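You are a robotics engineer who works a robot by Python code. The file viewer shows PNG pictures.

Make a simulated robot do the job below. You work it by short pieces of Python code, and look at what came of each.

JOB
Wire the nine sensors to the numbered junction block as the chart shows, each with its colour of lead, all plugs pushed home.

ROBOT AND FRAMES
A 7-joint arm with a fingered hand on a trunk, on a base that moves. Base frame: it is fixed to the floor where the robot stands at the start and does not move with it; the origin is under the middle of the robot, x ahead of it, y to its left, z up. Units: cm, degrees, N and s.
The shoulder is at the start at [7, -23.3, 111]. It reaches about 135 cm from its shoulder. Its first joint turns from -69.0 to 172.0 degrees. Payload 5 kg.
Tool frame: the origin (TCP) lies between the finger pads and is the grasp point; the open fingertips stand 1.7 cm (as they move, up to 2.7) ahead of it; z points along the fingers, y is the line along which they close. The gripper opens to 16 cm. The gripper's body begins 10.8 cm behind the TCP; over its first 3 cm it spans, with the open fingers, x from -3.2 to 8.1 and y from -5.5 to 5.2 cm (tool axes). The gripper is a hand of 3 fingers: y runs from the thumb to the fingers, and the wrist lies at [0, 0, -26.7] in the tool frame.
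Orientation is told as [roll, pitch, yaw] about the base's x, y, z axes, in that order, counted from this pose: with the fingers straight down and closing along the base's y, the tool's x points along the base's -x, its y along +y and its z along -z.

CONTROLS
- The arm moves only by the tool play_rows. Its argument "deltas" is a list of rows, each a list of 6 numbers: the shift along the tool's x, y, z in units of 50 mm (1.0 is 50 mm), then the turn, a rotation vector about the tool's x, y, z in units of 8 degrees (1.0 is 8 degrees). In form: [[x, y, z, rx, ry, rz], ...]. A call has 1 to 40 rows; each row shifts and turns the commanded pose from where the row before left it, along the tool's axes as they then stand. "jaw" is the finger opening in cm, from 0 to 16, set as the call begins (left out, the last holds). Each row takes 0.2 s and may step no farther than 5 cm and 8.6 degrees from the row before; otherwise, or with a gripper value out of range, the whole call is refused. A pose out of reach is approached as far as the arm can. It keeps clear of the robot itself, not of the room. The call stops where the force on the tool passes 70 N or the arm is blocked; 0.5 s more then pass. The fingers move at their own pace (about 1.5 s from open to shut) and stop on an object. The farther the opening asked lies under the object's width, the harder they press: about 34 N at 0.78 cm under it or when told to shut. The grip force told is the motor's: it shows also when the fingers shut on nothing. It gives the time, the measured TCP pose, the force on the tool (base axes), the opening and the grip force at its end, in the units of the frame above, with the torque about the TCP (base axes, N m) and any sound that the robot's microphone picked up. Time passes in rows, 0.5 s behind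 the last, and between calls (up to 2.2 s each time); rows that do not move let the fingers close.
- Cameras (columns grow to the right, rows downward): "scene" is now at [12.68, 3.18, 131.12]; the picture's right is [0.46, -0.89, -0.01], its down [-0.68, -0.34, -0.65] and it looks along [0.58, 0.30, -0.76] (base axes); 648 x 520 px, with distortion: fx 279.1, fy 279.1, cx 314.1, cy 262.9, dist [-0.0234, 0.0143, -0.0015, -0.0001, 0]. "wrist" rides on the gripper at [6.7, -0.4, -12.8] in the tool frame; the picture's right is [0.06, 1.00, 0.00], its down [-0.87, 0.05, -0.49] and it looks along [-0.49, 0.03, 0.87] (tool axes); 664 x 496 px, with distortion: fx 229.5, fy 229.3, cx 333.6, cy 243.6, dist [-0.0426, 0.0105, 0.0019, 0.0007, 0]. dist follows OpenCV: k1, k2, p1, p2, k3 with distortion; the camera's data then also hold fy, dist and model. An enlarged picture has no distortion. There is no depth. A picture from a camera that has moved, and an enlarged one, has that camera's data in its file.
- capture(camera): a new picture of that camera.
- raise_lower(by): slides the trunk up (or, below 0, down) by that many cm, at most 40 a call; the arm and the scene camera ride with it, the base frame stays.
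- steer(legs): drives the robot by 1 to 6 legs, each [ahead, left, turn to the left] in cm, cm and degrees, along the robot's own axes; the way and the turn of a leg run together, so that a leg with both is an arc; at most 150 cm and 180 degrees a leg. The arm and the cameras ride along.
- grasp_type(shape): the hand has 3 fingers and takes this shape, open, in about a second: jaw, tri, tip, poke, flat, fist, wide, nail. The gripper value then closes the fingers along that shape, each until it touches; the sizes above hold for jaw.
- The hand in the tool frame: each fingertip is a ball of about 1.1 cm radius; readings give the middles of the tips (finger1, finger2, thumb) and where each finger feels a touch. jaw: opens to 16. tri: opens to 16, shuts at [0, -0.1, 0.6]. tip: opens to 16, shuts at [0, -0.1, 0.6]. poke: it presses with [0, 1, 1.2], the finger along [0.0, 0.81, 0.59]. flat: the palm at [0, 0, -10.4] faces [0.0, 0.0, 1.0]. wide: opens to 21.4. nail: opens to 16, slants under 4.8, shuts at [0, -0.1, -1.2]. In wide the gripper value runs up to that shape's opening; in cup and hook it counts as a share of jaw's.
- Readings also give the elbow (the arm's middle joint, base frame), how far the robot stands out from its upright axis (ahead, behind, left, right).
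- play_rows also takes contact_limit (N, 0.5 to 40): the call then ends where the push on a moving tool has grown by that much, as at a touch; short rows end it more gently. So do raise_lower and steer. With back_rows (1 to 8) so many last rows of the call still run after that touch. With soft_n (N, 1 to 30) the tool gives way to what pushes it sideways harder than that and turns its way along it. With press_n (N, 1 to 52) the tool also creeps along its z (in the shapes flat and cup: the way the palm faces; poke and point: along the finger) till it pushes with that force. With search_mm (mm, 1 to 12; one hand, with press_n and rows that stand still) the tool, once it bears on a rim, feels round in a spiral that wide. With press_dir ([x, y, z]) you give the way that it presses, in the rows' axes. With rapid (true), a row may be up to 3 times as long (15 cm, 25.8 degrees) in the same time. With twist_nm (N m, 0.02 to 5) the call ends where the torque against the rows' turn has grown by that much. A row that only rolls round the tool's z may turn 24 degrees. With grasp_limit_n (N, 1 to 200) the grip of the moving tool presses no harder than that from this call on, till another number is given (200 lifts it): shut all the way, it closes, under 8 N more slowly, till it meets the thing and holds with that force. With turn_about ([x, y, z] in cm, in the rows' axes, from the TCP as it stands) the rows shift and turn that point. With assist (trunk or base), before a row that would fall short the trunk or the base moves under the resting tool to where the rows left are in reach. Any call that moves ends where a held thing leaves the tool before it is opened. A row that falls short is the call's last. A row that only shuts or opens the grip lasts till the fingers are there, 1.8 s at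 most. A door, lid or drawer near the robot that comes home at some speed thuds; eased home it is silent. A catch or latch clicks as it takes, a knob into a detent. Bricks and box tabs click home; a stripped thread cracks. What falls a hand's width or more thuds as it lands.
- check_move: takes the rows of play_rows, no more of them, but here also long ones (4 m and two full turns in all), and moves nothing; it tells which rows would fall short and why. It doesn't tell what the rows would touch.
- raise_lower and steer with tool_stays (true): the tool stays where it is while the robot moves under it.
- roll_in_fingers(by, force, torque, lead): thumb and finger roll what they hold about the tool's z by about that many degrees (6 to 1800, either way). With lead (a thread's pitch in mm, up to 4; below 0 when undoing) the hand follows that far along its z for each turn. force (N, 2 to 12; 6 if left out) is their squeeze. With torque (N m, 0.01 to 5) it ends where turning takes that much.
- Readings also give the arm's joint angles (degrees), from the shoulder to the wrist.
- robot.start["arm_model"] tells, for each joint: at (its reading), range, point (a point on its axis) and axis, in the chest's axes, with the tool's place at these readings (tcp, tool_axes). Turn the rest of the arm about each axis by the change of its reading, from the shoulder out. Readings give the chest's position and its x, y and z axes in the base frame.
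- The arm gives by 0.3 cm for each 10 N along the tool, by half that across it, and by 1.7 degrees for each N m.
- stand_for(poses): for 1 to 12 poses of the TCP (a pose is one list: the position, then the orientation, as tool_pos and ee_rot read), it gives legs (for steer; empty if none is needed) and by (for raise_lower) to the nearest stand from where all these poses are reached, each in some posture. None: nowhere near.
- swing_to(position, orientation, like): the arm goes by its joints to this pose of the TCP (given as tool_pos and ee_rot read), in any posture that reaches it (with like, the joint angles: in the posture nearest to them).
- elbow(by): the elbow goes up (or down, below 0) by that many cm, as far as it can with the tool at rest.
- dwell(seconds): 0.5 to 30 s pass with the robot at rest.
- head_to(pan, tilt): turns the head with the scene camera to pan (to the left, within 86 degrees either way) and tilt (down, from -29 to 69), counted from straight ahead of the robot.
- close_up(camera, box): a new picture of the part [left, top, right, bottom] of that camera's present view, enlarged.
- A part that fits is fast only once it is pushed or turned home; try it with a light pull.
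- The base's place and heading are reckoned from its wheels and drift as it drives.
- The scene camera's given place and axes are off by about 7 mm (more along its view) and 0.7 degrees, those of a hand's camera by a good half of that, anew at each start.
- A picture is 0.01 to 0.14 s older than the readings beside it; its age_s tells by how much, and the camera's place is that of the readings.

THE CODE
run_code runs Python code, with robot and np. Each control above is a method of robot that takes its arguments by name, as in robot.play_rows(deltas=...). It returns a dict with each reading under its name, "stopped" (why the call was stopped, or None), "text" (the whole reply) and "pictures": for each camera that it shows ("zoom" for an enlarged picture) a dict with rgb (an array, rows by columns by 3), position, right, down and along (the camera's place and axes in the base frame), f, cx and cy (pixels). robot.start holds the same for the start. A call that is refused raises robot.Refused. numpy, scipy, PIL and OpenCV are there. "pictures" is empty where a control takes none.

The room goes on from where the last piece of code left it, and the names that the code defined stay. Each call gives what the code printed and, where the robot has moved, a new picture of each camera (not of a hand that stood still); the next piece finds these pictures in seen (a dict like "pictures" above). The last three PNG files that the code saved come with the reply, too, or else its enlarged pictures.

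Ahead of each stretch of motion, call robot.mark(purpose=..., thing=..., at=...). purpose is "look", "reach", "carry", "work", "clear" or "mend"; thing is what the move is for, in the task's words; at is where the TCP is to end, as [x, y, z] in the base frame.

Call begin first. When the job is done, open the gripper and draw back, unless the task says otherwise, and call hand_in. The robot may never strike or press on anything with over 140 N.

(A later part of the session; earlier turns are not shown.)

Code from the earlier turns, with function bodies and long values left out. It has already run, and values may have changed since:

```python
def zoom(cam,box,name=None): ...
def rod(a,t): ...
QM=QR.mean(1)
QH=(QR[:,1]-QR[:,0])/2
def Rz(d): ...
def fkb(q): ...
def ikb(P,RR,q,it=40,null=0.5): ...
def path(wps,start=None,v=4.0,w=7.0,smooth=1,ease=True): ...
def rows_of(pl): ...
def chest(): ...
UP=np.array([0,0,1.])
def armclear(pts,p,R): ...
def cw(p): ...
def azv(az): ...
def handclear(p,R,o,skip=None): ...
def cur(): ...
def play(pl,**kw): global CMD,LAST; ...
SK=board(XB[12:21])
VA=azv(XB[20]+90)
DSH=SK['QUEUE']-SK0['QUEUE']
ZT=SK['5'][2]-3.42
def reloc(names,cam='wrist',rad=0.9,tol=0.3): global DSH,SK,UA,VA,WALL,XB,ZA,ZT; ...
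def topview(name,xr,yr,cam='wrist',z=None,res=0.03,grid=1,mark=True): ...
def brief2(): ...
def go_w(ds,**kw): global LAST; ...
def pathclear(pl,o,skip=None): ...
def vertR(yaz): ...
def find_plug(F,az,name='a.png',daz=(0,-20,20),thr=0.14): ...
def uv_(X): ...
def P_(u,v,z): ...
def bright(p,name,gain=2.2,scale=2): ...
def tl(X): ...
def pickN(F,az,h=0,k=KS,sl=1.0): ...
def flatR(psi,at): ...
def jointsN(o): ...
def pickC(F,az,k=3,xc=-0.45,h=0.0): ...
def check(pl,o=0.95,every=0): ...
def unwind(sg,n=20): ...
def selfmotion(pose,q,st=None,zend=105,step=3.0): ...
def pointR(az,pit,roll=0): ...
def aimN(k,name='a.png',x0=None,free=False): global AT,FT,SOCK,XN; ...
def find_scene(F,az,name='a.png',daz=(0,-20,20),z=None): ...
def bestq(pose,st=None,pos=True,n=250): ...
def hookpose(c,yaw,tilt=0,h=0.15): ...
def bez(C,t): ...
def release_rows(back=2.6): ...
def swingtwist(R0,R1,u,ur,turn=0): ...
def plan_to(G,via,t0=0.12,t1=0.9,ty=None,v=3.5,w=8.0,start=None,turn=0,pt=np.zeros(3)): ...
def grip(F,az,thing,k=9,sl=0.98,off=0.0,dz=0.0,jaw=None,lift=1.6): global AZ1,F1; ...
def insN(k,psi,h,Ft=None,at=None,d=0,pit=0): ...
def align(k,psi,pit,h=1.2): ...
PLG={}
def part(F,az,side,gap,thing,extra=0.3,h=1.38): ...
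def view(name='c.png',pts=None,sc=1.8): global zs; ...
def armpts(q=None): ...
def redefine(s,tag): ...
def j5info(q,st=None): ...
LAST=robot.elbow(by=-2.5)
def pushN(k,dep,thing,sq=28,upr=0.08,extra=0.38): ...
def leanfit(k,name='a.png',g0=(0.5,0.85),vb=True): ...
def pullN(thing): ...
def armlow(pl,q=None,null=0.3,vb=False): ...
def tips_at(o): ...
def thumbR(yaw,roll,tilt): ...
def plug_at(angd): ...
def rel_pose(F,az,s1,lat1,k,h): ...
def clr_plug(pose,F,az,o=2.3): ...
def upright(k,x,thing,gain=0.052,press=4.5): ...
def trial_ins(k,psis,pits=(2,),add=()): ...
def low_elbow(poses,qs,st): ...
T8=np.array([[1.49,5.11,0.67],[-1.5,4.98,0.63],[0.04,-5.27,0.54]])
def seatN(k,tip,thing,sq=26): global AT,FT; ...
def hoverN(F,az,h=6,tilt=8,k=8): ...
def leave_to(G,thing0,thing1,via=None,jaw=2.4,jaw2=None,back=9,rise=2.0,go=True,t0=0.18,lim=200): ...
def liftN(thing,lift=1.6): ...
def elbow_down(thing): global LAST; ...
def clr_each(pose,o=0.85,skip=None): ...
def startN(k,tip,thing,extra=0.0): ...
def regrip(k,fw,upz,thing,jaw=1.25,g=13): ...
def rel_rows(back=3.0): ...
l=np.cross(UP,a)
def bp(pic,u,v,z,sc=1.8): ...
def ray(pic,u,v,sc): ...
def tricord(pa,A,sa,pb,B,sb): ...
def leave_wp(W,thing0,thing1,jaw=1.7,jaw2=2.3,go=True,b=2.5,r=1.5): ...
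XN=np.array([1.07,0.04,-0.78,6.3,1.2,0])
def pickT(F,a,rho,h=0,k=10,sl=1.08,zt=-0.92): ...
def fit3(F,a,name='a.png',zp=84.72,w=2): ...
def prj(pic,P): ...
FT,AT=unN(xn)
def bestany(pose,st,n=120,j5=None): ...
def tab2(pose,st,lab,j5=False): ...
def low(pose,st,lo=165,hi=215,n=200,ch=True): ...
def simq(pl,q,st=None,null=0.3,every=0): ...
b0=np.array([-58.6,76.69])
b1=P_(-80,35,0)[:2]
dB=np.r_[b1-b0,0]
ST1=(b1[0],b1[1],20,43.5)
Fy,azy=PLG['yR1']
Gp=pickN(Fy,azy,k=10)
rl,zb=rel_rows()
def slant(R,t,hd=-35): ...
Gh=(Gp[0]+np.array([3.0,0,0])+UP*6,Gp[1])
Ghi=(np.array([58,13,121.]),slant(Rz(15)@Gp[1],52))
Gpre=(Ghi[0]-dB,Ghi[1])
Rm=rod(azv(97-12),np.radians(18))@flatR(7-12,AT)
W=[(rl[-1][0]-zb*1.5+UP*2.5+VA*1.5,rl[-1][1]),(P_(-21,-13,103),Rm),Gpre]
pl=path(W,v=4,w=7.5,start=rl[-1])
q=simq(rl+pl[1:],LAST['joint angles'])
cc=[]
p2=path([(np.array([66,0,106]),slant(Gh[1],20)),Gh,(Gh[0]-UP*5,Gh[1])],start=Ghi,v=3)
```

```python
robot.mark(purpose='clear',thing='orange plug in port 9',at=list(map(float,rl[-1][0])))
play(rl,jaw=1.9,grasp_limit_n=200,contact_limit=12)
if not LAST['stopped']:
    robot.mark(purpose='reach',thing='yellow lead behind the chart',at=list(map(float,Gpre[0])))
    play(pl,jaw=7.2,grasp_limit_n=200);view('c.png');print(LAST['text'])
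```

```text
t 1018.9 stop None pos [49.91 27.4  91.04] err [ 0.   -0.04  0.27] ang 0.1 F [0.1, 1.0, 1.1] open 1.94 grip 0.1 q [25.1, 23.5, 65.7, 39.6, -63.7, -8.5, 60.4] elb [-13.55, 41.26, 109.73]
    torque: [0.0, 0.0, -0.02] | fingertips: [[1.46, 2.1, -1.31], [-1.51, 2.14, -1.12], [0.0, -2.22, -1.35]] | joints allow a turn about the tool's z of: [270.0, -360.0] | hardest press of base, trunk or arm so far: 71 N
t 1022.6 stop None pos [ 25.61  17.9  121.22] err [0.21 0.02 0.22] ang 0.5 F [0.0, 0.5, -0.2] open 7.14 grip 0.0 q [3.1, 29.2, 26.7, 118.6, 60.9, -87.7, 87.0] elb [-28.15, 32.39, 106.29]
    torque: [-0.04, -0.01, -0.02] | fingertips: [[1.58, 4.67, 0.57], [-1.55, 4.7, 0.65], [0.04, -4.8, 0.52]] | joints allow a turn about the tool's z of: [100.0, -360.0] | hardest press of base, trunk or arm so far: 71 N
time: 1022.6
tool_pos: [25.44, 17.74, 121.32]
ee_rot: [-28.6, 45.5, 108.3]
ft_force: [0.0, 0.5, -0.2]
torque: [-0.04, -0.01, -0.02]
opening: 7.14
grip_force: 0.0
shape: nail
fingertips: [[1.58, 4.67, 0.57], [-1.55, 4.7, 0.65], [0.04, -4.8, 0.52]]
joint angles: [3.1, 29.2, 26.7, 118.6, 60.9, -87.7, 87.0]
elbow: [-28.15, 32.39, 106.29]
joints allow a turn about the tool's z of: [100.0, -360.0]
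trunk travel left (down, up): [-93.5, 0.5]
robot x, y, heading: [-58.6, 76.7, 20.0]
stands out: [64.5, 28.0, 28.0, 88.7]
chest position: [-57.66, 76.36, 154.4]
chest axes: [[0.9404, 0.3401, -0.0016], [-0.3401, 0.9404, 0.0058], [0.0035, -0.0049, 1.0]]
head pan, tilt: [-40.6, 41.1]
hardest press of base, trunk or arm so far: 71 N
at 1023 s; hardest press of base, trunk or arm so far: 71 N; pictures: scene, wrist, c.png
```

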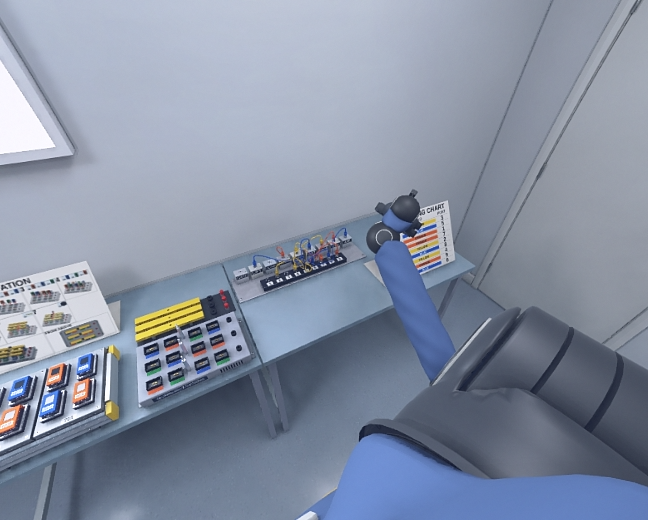

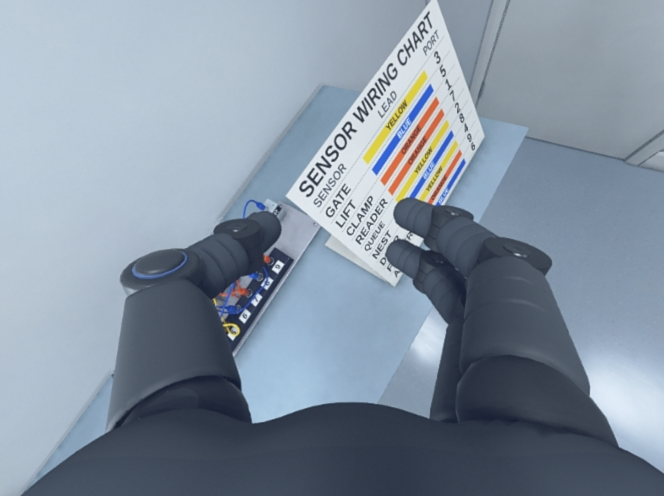

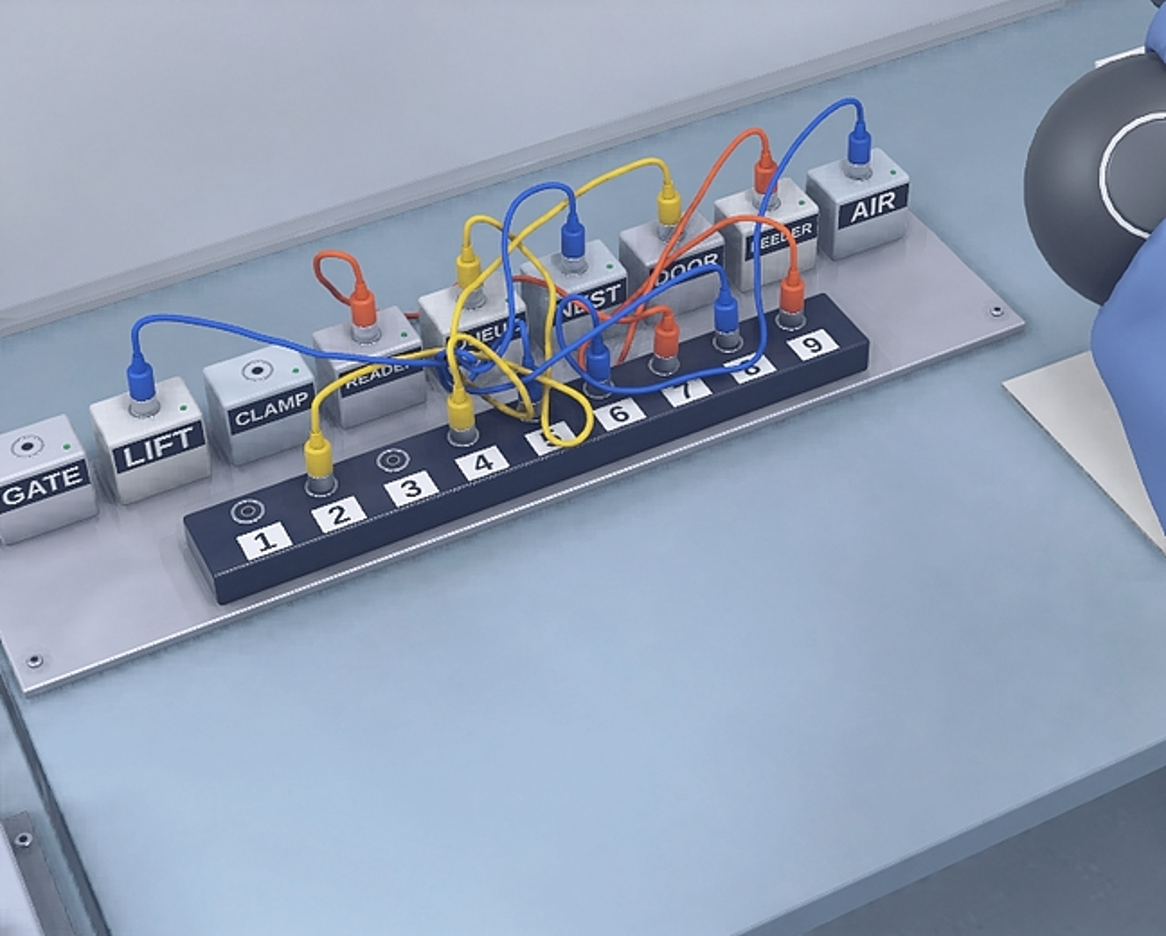

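```python
leg=Rz(-20)@dB;robot.mark(purpose='reach',thing='yellow lead behind the chart',at=list(map(float,Ghi[0])))
LAST=robot.steer(legs=[[float(leg[0]),float(leg[1]),0]]);print(LAST['text'])
EP=7;view('c.png')
```

```text
time: 1025.0
tool_pos: [57.14, 12.36, 121.54]
ee_rot: [-28.6, 45.5, 108.3]
ft_force: [-0.3, 0.8, 0.2]
torque: [0.02, 0.01, 0.0]
opening: 7.14
grip_force: 0.1
shape: nail
fingertips: [[1.58, 4.67, 0.57], [-1.55, 4.7, 0.65], [0.04, -4.8, 0.52]]
joint angles: [3.1, 29.1, 27.0, 118.8, 60.8, -88.0, 86.8]
elbow: [3.72, 26.72, 106.37]
trunk travel left (down, up): [-93.5, 0.5]
robot x, y, heading: [-26.3, 71.79, 19.9]
stands out: [64.3, 28.0, 28.0, 88.6]
chest position: [-25.57, 71.06, 154.46]
chest axes: [[0.9415, 0.3371, -0.0012], [-0.3371, 0.9414, 0.0047], [0.0027, -0.004, 1.0]]
head pan, tilt: [-40.6, 41.1]
hardest press of base, trunk or arm so far: 71 N
at 1025 s; hardest press of base, trunk or arm so far: 71 N; pictures: scene, wrist, c.png
```

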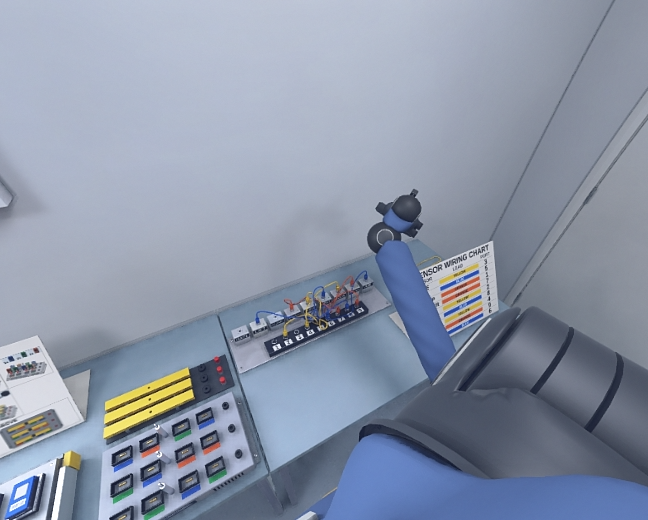

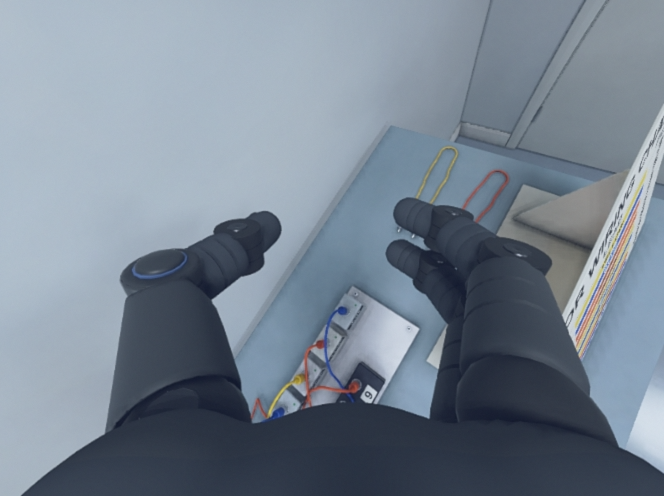

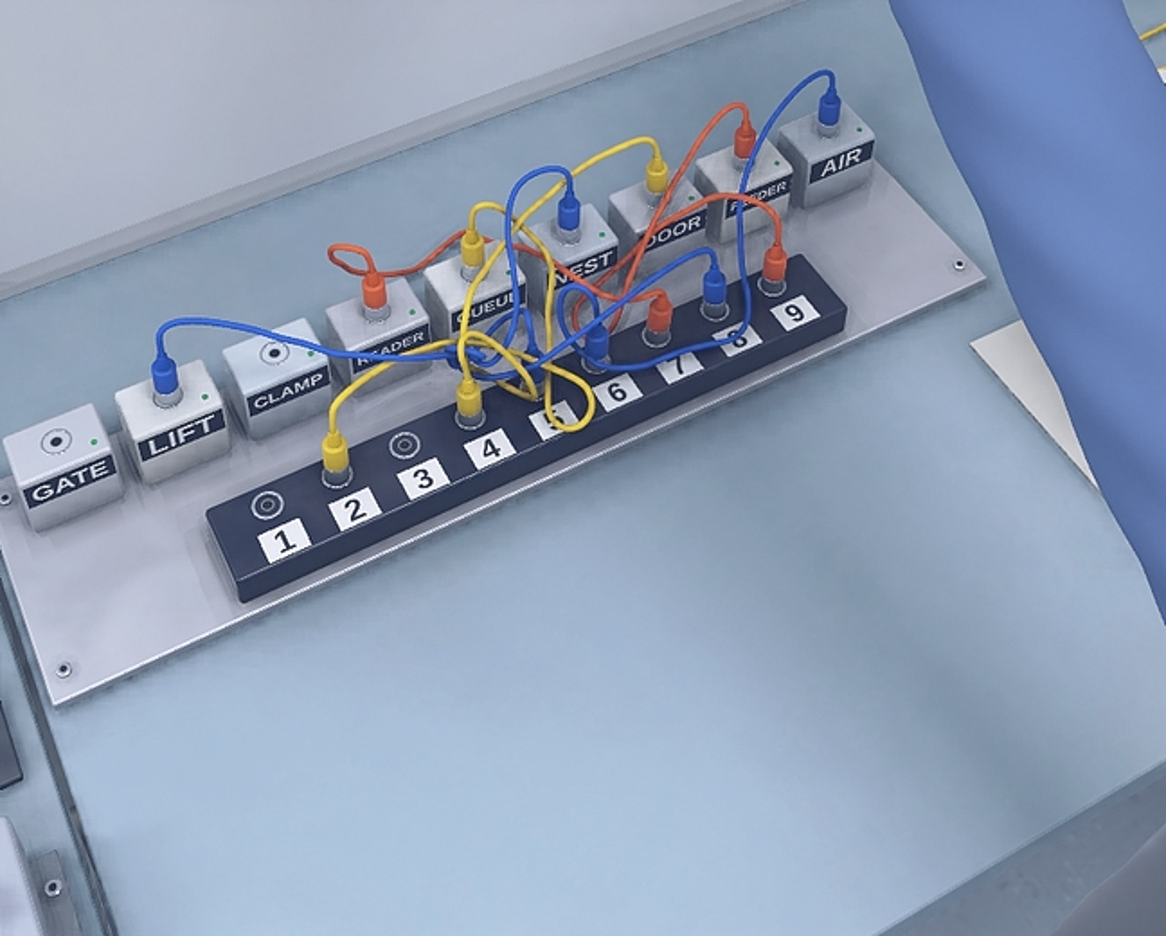

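```python
SK6=dict(SK);reloc(['GATE','CLAMP','1','3'],cam='scene',rad=1.0,tol=0.35);print(ZT)
zr=cw(zoom('wrist',[340,110,580,290]));bright(zr,'b.png',1.2,1.5)
# bights
for u,v in ((450,148),(502,172)):
    w=seen['wrist'];import cv2
    xy=cv2.undistortPoints(np.array([[[u,v]]],float),np.array([[229.5,0,333.6],[0,229.3,243.6],[0,0,1]]),np.array([-0.0426,0.0105,0.0019,0.0007,0]))[0,0]
    pw_=cw(w);d=np.array(pw_['along'])+xy[0]*np.array(pw_['right'])+xy[1]*np.array(pw_['down']);o_=np.array(pw_['position']);print((o_+d*(84.2-o_[2])/d[2]).round(1))
Fy=PLG['yR1'][0]+DSH*[1,1,0];Gp=pickN(Fy,95,k=10);Gh=(Gp[0]+np.array([3.0,0,0])+UP*6.5,Gp[1])
p2=path([(np.array([65.5,0,106]),slant(Gh[1],20)),Gh],v=3.3);simq(p2,LAST['joint angles'],every=3);ok,pc=check(p2,o=7.2)
```

```text
scene [('GATE', [-0.11, -0.14], 6451), ('CLAMP', [-0.11, -0.14], 6411), ('1', [-0.12, -0.14], 9087), ('3', [-0.12, -0.14], 6858)] kept 4
shift [-0.14 -0.13  0.  ] board [57.56 46.8  90.01  7.   49.32 45.79 87.4   4.5   7.07] wrist [-0.24  0.01 -0.27 -0.29  0.28  0.4 ]
84.00250257037327
[ 67.  -26.5  84.2]
[ 54.1 -25.8  84.2]
   0 [ 57.  13. 121.] [  4.  28.  28. 118.  58. -87.  87.] sw 155 elb [  4.  28. 106.] [32.5, 24.3, 26.9, 20.5] e0.0
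   3 [ 60.   8. 116.] [ 10.  28.  32. 106.  54. -93.  91.] sw 160 elb [  9.  29. 107.] [30.0, 18.9, 22.8, 19.1] e0.0
   6 [ 64.   2. 109.] [ 18.  30.  35.  87.  49. -97.  93.] sw 167 elb [ 16.  29. 111.] [26.6, 13.6, 21.5, 19.4] e0.0
   9 [ 66.  -2. 101.] [ 27.  33.  38.  67.  44. -96.  94.] sw 173 elb [ 22.  29. 115.] [24.0, 10.6, 21.7, 20.6] e0.0
   12 [68. -4. 92.] [ 37.  37.  39.  40.  38. -88.  94.] sw 181 elb [ 28.  28. 122.] [22.0, 11.1, 22.5, 23.0] e0.0
   13 [68. -5. 90.] [ 41.  39.  40.  31.  35. -85.  96.] sw 183 elb [ 29.  27. 125.] [22.3, 12.5, 22.9, 23.7] e0.0
margin 17(j6) chart 10.1 err 0.0 q [ 41.  39.  40.  31.  35. -85.  96.] sw 183
13 rows {'table': 6.18, 'wall': 4.73, 'sens': 19.18, 'block': 29.33, 'chart': 8.89, 'plugs': 20.27} | every row is in reach
at 1025 s; hardest press of base, trunk or arm so far: 71 N; pictures: scene, wrist, b.png
```

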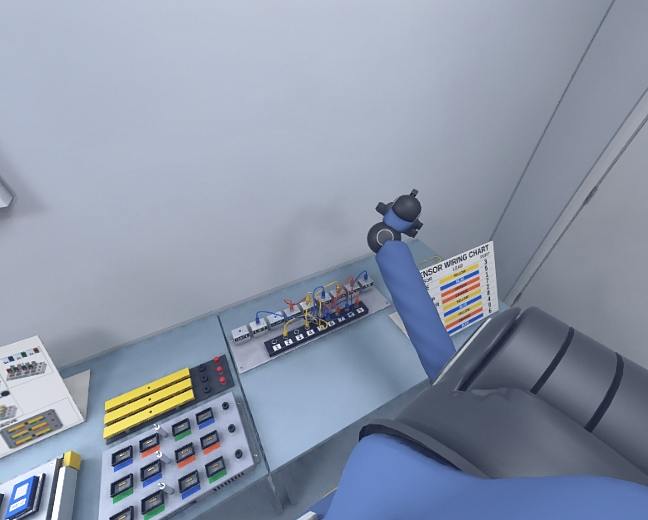

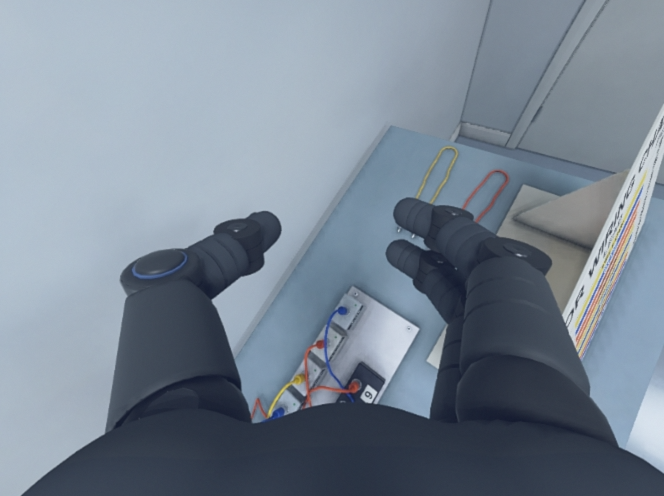

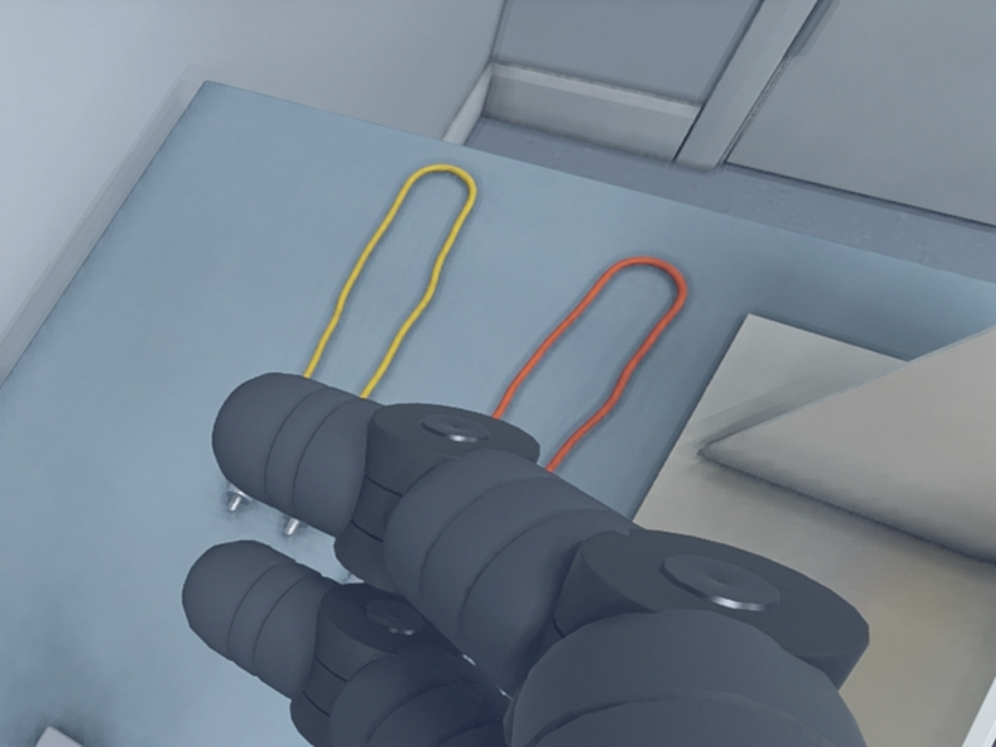

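```python
robot.mark(purpose='reach',thing='yellow plug for GATE',at=list(map(float,Gh[0])))
play(p2);COL='y'
def armnow():
    cp,ca=chest();pts=fkb(np.array(LAST['joint angles'],float)[None])[2][0]@ca.T+cp;return armclear(pts,*cur())
print(armnow())
topview('b.png',(48,76),(-20,8));view('c.png',[np.array([30,40,84]),np.array([75,-10,84]),np.array([20,20,130]),np.array([60,0,125])])
F,az=find_plug(Fy,95);PLG['yR1']=(F,az);F2,az2=find_plug(PLG['yR2'][0],95,name='d.png',thr=0.03)
```

```text
t 1028.6 stop None pos [67.82 -5.31 90.01] err [ 0.01 -0.41 -0.33] ang 0.3 F [0.7, -0.7, -0.4] open 7.14 grip 0.1 q [41.8, 38.9, 39.6, 31.9, 42.4, -84.5, 89.0] elb [29.48, 27.63, 125.16]
    torque: [0.0, -0.02, 0.02] | fingertips: [[1.58, 4.67, 0.57], [-1.55, 4.7, 0.65], [0.04, -4.8, 0.52]] | joints allow a turn about the tool's z of: [90.0, -350.0] | hardest press of base, trunk or arm so far: 71 N
([22.0, 12.6, 23.6, 23.5], 13.2)
plug [64.17 -2.43 84.75] az 98.9 score 0.26 u 0.5
plug [61.52 -3.57 84.75] az 76.3 score 0.07 u -2.3
at 1029 s; hardest press of base, trunk or arm so far: 71 N; pictures: scene, wrist, c.png, a.png, d.png
```

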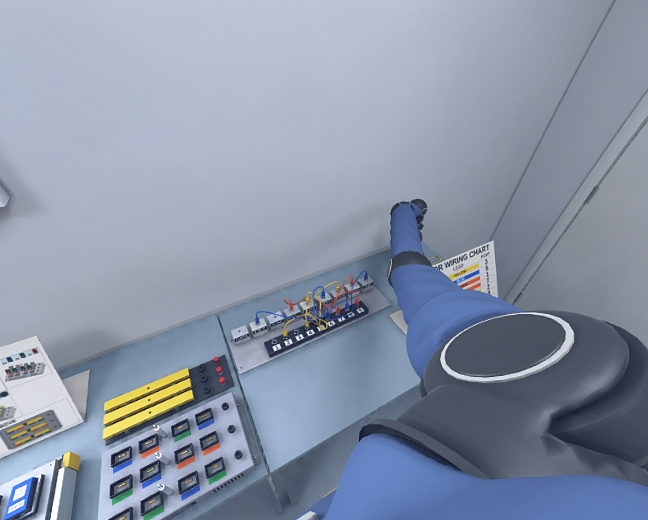

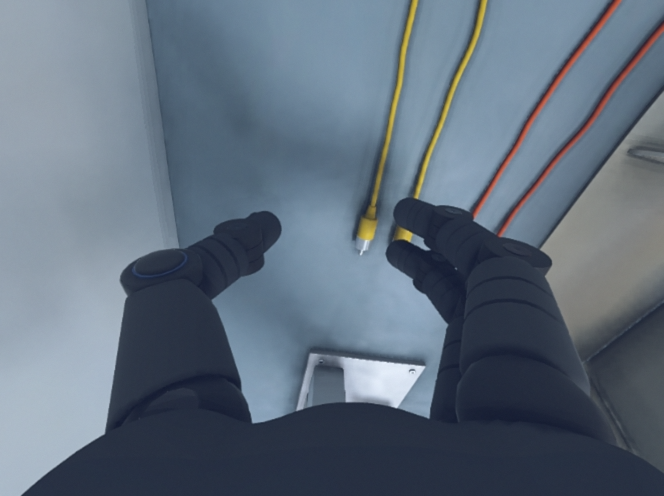

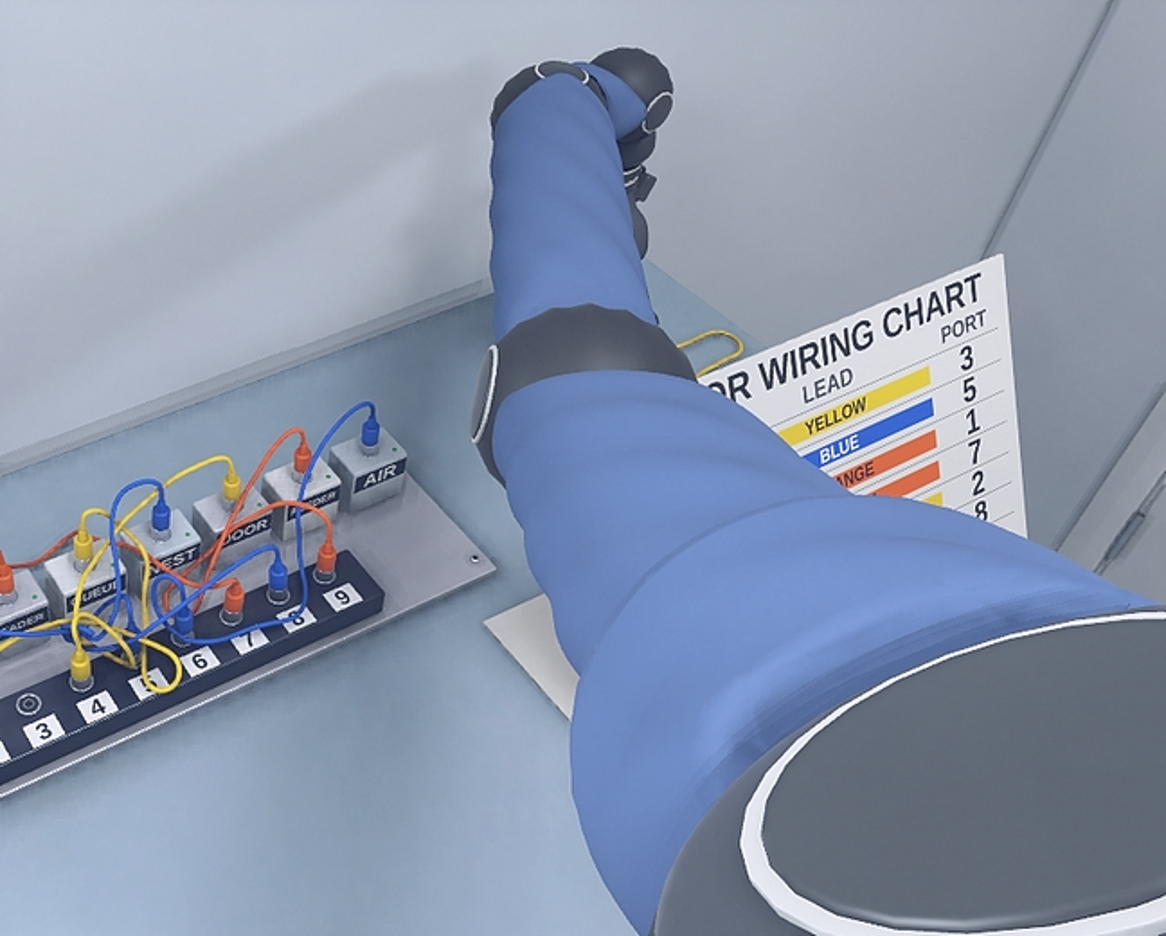

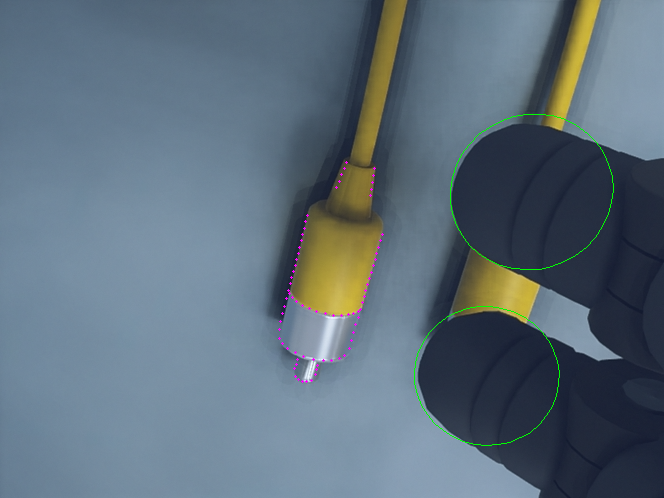

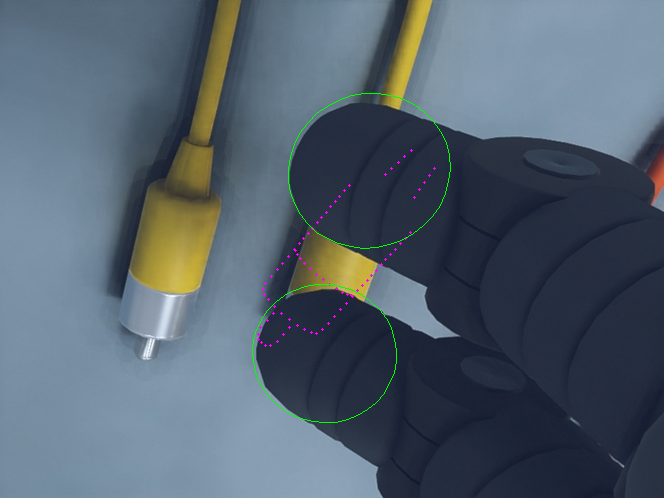

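```python
def part2(F,az,thing,gap=3.3,sw=1.9,h=1.36,go=True,k=10):
    a=azv(az);l=np.cross(UP,a);R=vertR(az+90+k);T=np.array(LAST['fingertips']);f2=R@T[1];zl=min((R@T[0])[2],f2[2])
    p=np.array(F,float)+l*(gap/2+0.07)-a*1.1-f2;p[2]=ZT+h-zl
    pl=path([(p+UP*1.6,R)],v=1.3,w=4,ease=False);pl+=path([(p,R)],start=pl[-1],v=0.7,ease=False)[1:]
    simq(pl+path([(p-l*sw,R),(p-l*(sw-1.6),R),(p-l*(sw-1.6)-UP*2.0,R)],start=pl[-1],v=0.6)[1:],LAST['joint angles']);print(p,l)
    if not go: return
    robot.mark(purpose='work',thing='part '+thing+' from its twin',at=list(map(float,p-l*sw)))
    play(pl,contact_limit=7);brief2()
    if LAST['stopped']: return False
    go_w([-l*sw*s_ for s_ in (0.1,0.2,0.3,0.25,0.15)],jaw=4.8,contact_limit=7);brief2()
    if LAST['stopped']: return False
    go_w([l*0.7,l*0.8,0*UP],jaw=2.3);brief2();return True
part2(F,az,'yellow plug for GATE',go=False)
```

```text
margin 20(j4) chart 10.6 err 0.0 q [ 43.  39.  43.  24.  32. -76.  95.] sw 187
[67.59 -3.72 86.01] [-0.99 -0.16  0.  ]
at 1029 s; hardest press of base, trunk or arm so far: 71 N; pictures: none, as the robot has not moved
```

```python
r=part2(F,az,'yellow plug for GATE');print(r,armnow())
topview('b.png',(50,76),(-16,6));l=np.cross(UP,azv(az));F,az=find_plug(F-l*3.0,az)
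```

```text
margin 20(j4) chart 10.6 err 0.0 q [ 43.  39.  43.  24.  32. -76.  95.] sw 187
[67.59 -3.72 86.01] [-0.99 -0.16  0.  ]
t 1031.0 stop None pos [67.82 -3.51 86.01] err [ 0.23  0.21 -0.  ] ang 0.2 F [-0.5, 0.2, -0.3] open 7.14 grip 0.1 q [40.9, 37.1, 42.2, 30.8, 40.0, -80.9, 87.7] elb [29.13, 28.37, 123.57]
    torque: [0.01, -0.02, 0.01] | fingertips: [[1.58, 4.67, 0.57], [-1.55, 4.7, 0.65], [0.04, -4.8, 0.52]] | joints allow a turn about the tool's z of: [100.0, -350.0] | hardest press of base, trunk or arm so far: 71 N
t 1031.0 None h [1.43 1.34 1.5 ] p [67.82 -3.51 86.01] F [-0.5, 0.2, -0.3] op 7.14 0.1 tips [[1.58, 4.67, 0.57], [-1.55, 4.7, 0.65], [0.04, -4.8, 0.52]] touch None
t 1033.1 None h [3.33 3.21 3.42] p [69.77 -3.21 86.08] F [-0.1, 0.6, -1.0] op 4.87 0.0 tips [[1.57, 3.53, -1.26], [-1.49, 3.52, -1.15], [0.02, -3.54, -1.33]] touch None
t 1034.2 None h [3.37 3.38 3.55] p [68.12 -3.47 86.2 ] F [0.5, 0.2, -0.5] op 2.39 0.1 tips [[1.52, 2.13, -1.18], [-1.47, 2.12, -1.19], [-0.06, -2.39, -1.35]] touch None
True ([22.1, 11.0, 22.5, 23.8], 12.7)
plug [66.22 -2.4  84.75] az 116.5 score 0.04 u 2.5
Traceback (most recent call last):
  File "code475", line 2, in <module>
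    topview('b.png',(50,76),(-16,6));l=np.cross(UP,azv(az));F,az=find_plug(F-l*3.0,az)
                                                                 ~~~~~~~~~^^^^^^^^^^^^
  File "code140", line 12, in find_plug
    if sc<thr: raise RuntimeError('plug not found')
               ^^^^^^^^^^^^^^^^^^^^^^^^^^^^^^^^^^^^
RuntimeError: plug not found
at 1034 s; hardest press of base, trunk or arm so far: 71 N; pictures: scene, wrist, b.png, a.png
```

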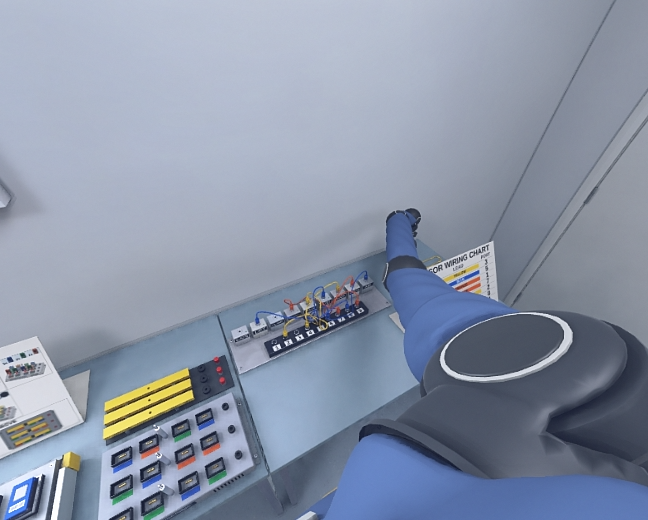

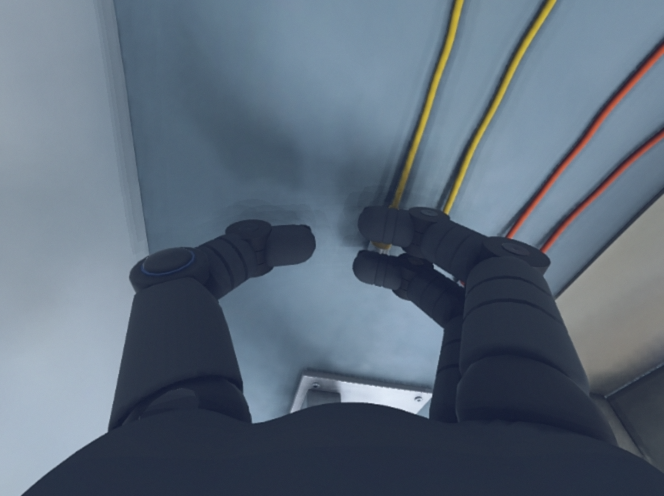

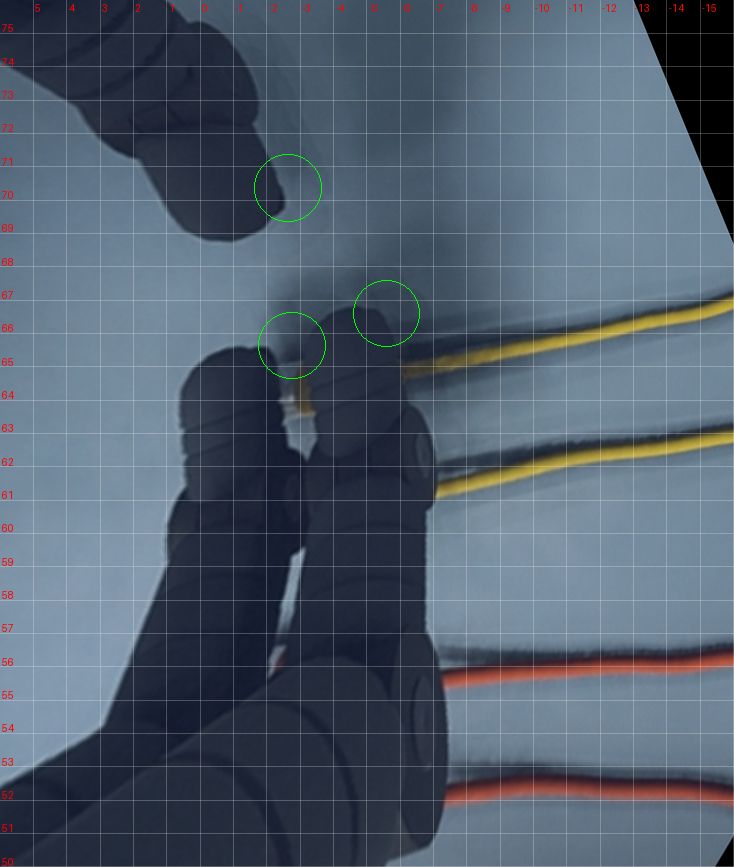

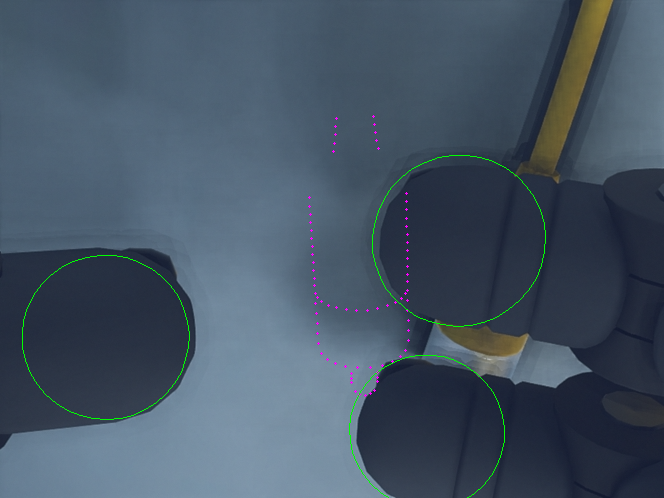

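```python
F,az=PLG['yR1'];a=azv(az);l=np.cross(UP,a);R=vertR(az+100);T7=np.array([[1.55,4.68,0.6],[-1.52,4.68,0.63],[0.04,-4.8,0.52]])
def part3(F,az,thing,gap=3.3,sw=3.2,h=1.36,go=True,k=10,purpose='work'):
    a=azv(az);l=np.cross(UP,a);R=vertR(az+90+k);f2=R@T7[1]
    p=np.array(F,float)+l*(gap/2+0.07)-a*1.1-f2;p[2]=ZT+h+0.62
    pl=path([(p+UP*1.6,R)],v=1.0,w=4,ease=False);pl2=path([(p,R)],start=pl[-1],v=0.7,ease=False)
    simq(pl+pl2[1:]+path([(p-l*sw,R),(p-l*(sw-2.6),R),(p-l*(sw-2.6)-UP*2.0,R)],start=pl2[-1],v=0.6)[1:],LAST['joint angles']);print(p,l)
    print(robot.check_move(deltas=rows_of(pl+pl2[1:]+path([(p-l*sw,R)],start=pl2[-1],v=1)[1:]))['text'].split('\n')[0])
    if not go: return
    robot.mark(purpose=purpose,thing='part '+thing+' from its twin',at=list(map(float,p-l*sw)))
    if LAST['opening']<6.9: play(pl+[pl[-1]],jaw=7.2);pl=pl[-1:]
    sweep_=[(p-l*sw*s_,R) for s_ in (0.08,0.22,0.4,0.58,0.76,0.91,1.0)]
    play(pl+pl2[1:]+sweep_,contact_limit=7);brief2()
    return not LAST['stopped']
part3(F,az,'yellow plug for GATE',go=False)
```

```text
margin 17(j4) chart 10.3 err 0.0 q [ 42.  39.  42.  24.  27. -77.  99.] sw 186
[67.56 -3.7  85.98] [-0.99 -0.16  0.  ]
every row is in reach
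at 1034 s; hardest press of base, trunk or arm so far: 71 N; pictures: scene, wrist
```

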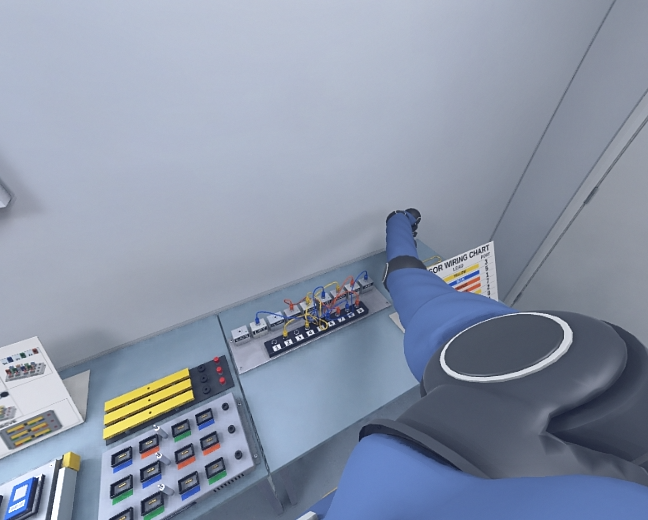

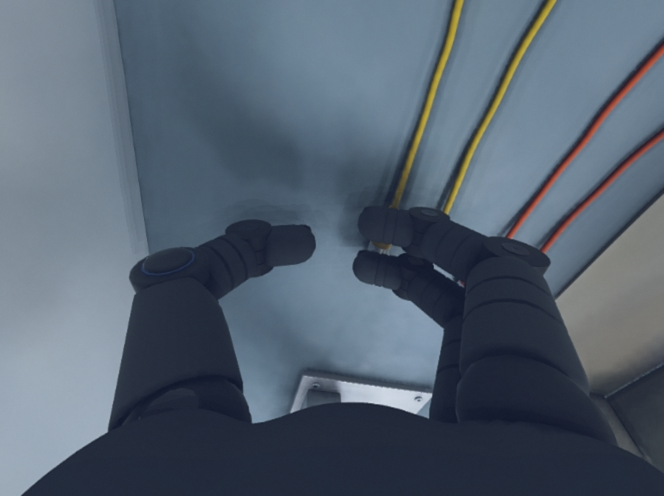

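```python
r=part3(F+l*0.1,az,'yellow plug for GATE',sw=3.3,purpose='mend');print(r,armnow())
topview('b.png',(52,78),(-16,6));F,az=find_plug(F-l*3.1,az,thr=0.05)
```

```text
margin 16(j4) chart 10.2 err 0.0 q [ 42.  39.  42.  24.  27. -77. 100.] sw 186
[67.46 -3.71 85.98] [-0.99 -0.16  0.  ]
every row is in reach
t 1035.2 stop None pos [67.42 -3.52 87.56] err [-0.04  0.2  -0.02] ang 0.2 F [0.5, -0.2, -0.2] open 7.18 grip 0.0 q [39.6, 36.8, 41.0, 34.1, 41.4, -83.8, 86.9] elb [28.42, 28.84, 122.84]
    torque: [0.03, 0.0, 0.01] | fingertips: [[1.48, 4.7, 0.57], [-1.44, 4.64, 0.58], [0.0, -4.64, 0.44]] | joints allow a turn about the tool's z of: [100.0, -350.0] | hardest press of base, trunk or arm so far: 71 N
t 1038.5 stop None pos [70.65 -3.18 85.86] err [-0.07  0.02 -0.12] ang 0.2 F [0.0, -0.6, 0.8] open 7.17 grip 0.1 q [46.7, 40.1, 39.9, 20.1, 31.8, -75.9, 96.2] elb [31.69, 26.93, 128.01]
    torque: [0.01, -0.01, 0.0] | fingertips: [[1.48, 4.7, 0.57], [-1.54, 4.74, 0.54], [0.02, -4.79, 0.45]] | joints allow a turn about the tool's z of: [70.0, -330.0] | hardest press of base, trunk or arm so far: 71 N
t 1038.5 None h [1.3  1.33 1.4 ] p [70.65 -3.18 85.86] F [0.0, -0.6, 0.8] op 7.17 0.1 tips [[1.48, 4.7, 0.57], [-1.54, 4.74, 0.54], [0.02, -4.79, 0.45]] touch None
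True ([23.2, 13.9, 24.3, 26.5], 10.1)
plug [67.35 -1.81 84.75] az 97.9 score 0.24 u 3.7
at 1039 s; hardest press of base, trunk or arm so far: 71 N; pictures: scene, wrist, b.png, a.png
```

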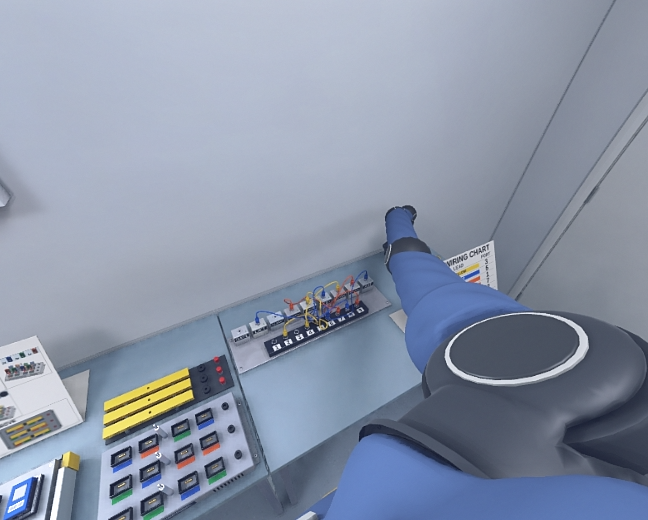

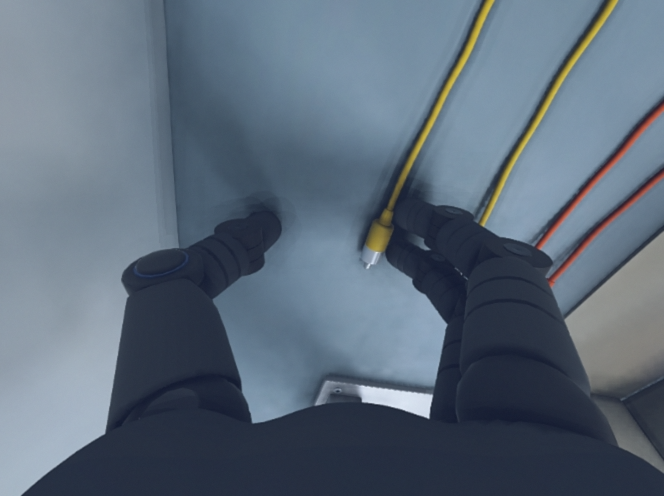

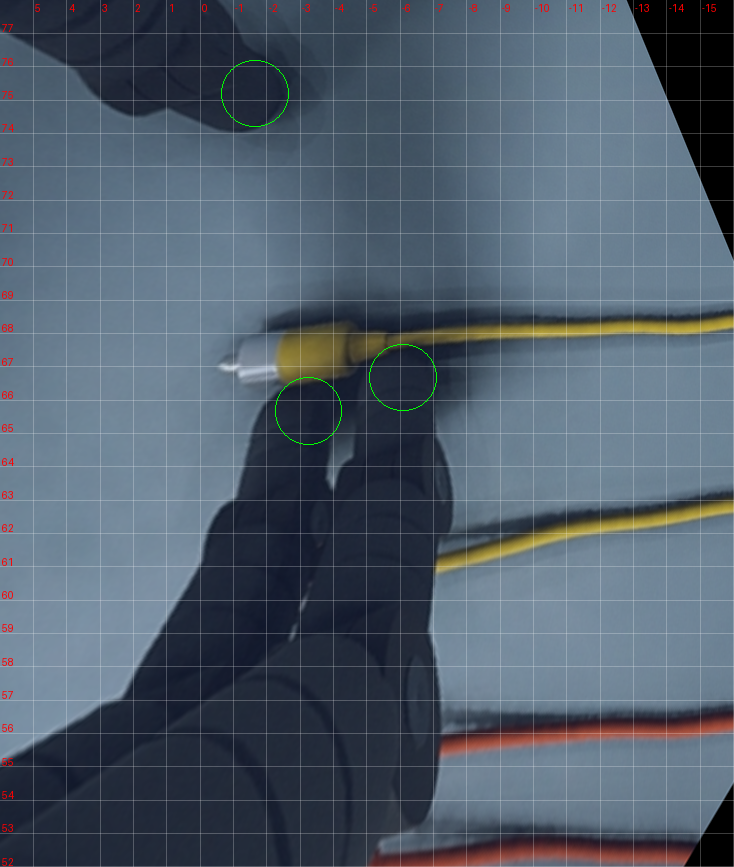

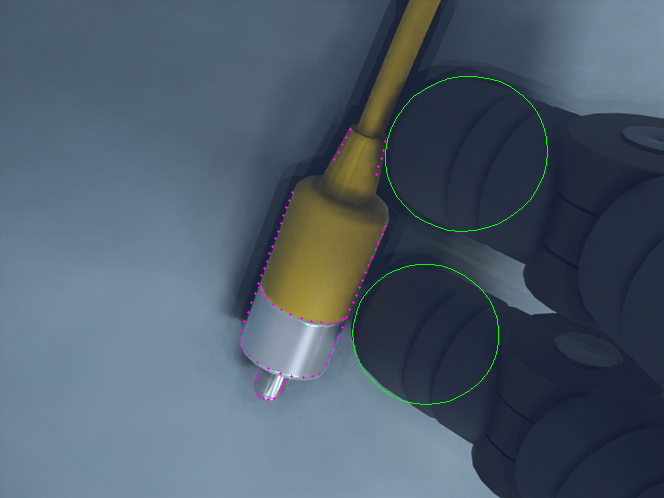

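```python
g=pickN(F,az,h=2.1,k=10,sl=1.1);d=g[0]-cur()[0];print(d)
robot.mark(purpose='reach',thing='yellow plug for GATE',at=list(map(float,g[0]-UP*2.1)))
go_w([d*0.35,d*0.4,d*0.25,0*UP],jaw=2.3);brief2()
F,az=find_plug(F,az,'c.png',daz=(0,));print(uv_(F))
if F[0]>66.4: r=grip(F,az,'yellow plug for GATE',k=10,sl=1.1);print(r,XN,armnow())
```

```text
[-2.87 -0.91  0.07]
t 1040.5 None h [3.07 3.13 3.22] p [68.   -4.03 85.93] F [0.0, 0.3, 0.6] op 2.28 0.1 tips [[1.46, 2.09, -1.15], [-1.55, 2.21, -1.2], [0.0, -2.28, -1.3]] touch None
plug [67.22 -1.84 84.75] az 94.8 score 0.26 u 3.6
[  3.4 -49.5]
lateral [ 1.79  2.43 -2.26] s [4.12 1.17 1.91] h [1.31 1.36 1.44] skew 10.1
  F [0.1, 0.2, 0.2] None None
plug [67.24 -1.73 84.75] az 94.9 score 0.23 u 3.6
  pressed h [0.99 1.02 1.23] [-0.4, 0.1, 8.6] [True, True, True]
t 1043.5 None h [1.   0.96 1.09] p [67.31 -4.08 83.81] F [-0.78, 0.0, 5.85] op 0.95 5.7 tips [[1.52, 1.42, -1.19], [-1.49, 1.26, -1.15], [0.0, -1.92, -1.3]] touch [[1.54, 0.92, -0.47], [-1.52, 0.95, -0.62], [-0.18, -1.18, -0.83]]
plug [67.18 -1.76 84.75] az 96.7 score 0.16 u 3.6
lateral [ 1.33  1.6  -1.76] s [4.02 1.02 2.04] h [1.   0.96 1.09] skew 8.2
  squeezed 0.92 [[1.54, 0.58, -0.88], [-1.41, 0.64, -0.8], [-0.11, -0.74, -1.08]]
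t 1045.5 None h [2.44 2.44 2.63] p [67.36 -4.02 85.22] F [0.4, 0.0, 0.2] op 0.79 13.9 tips [[1.47, 1.32, -1.22], [-1.53, 1.29, -1.22], [0.04, -1.59, -1.43]] touch [[1.45, 0.39, -0.86], [-1.37, 0.56, -1.09], [-0.07, -0.78, -1.12]]
in hand: s2 1.11 y -0.01 z -0.76 skew 6.9 pitch 2.4 shift [-0.02  0.01] score 0.27 | tip [-3.37 -0.42 -0.9 ]
True [ 1.11 -0.01 -0.76  6.87  2.42 -0.02  0.01] ([21.9, 10.6, 22.0, 23.1], 13.5)
at 1046 s; hardest press of base, trunk or arm so far: 71 N; pictures: scene, wrist, c.png, b.png, a.png
```

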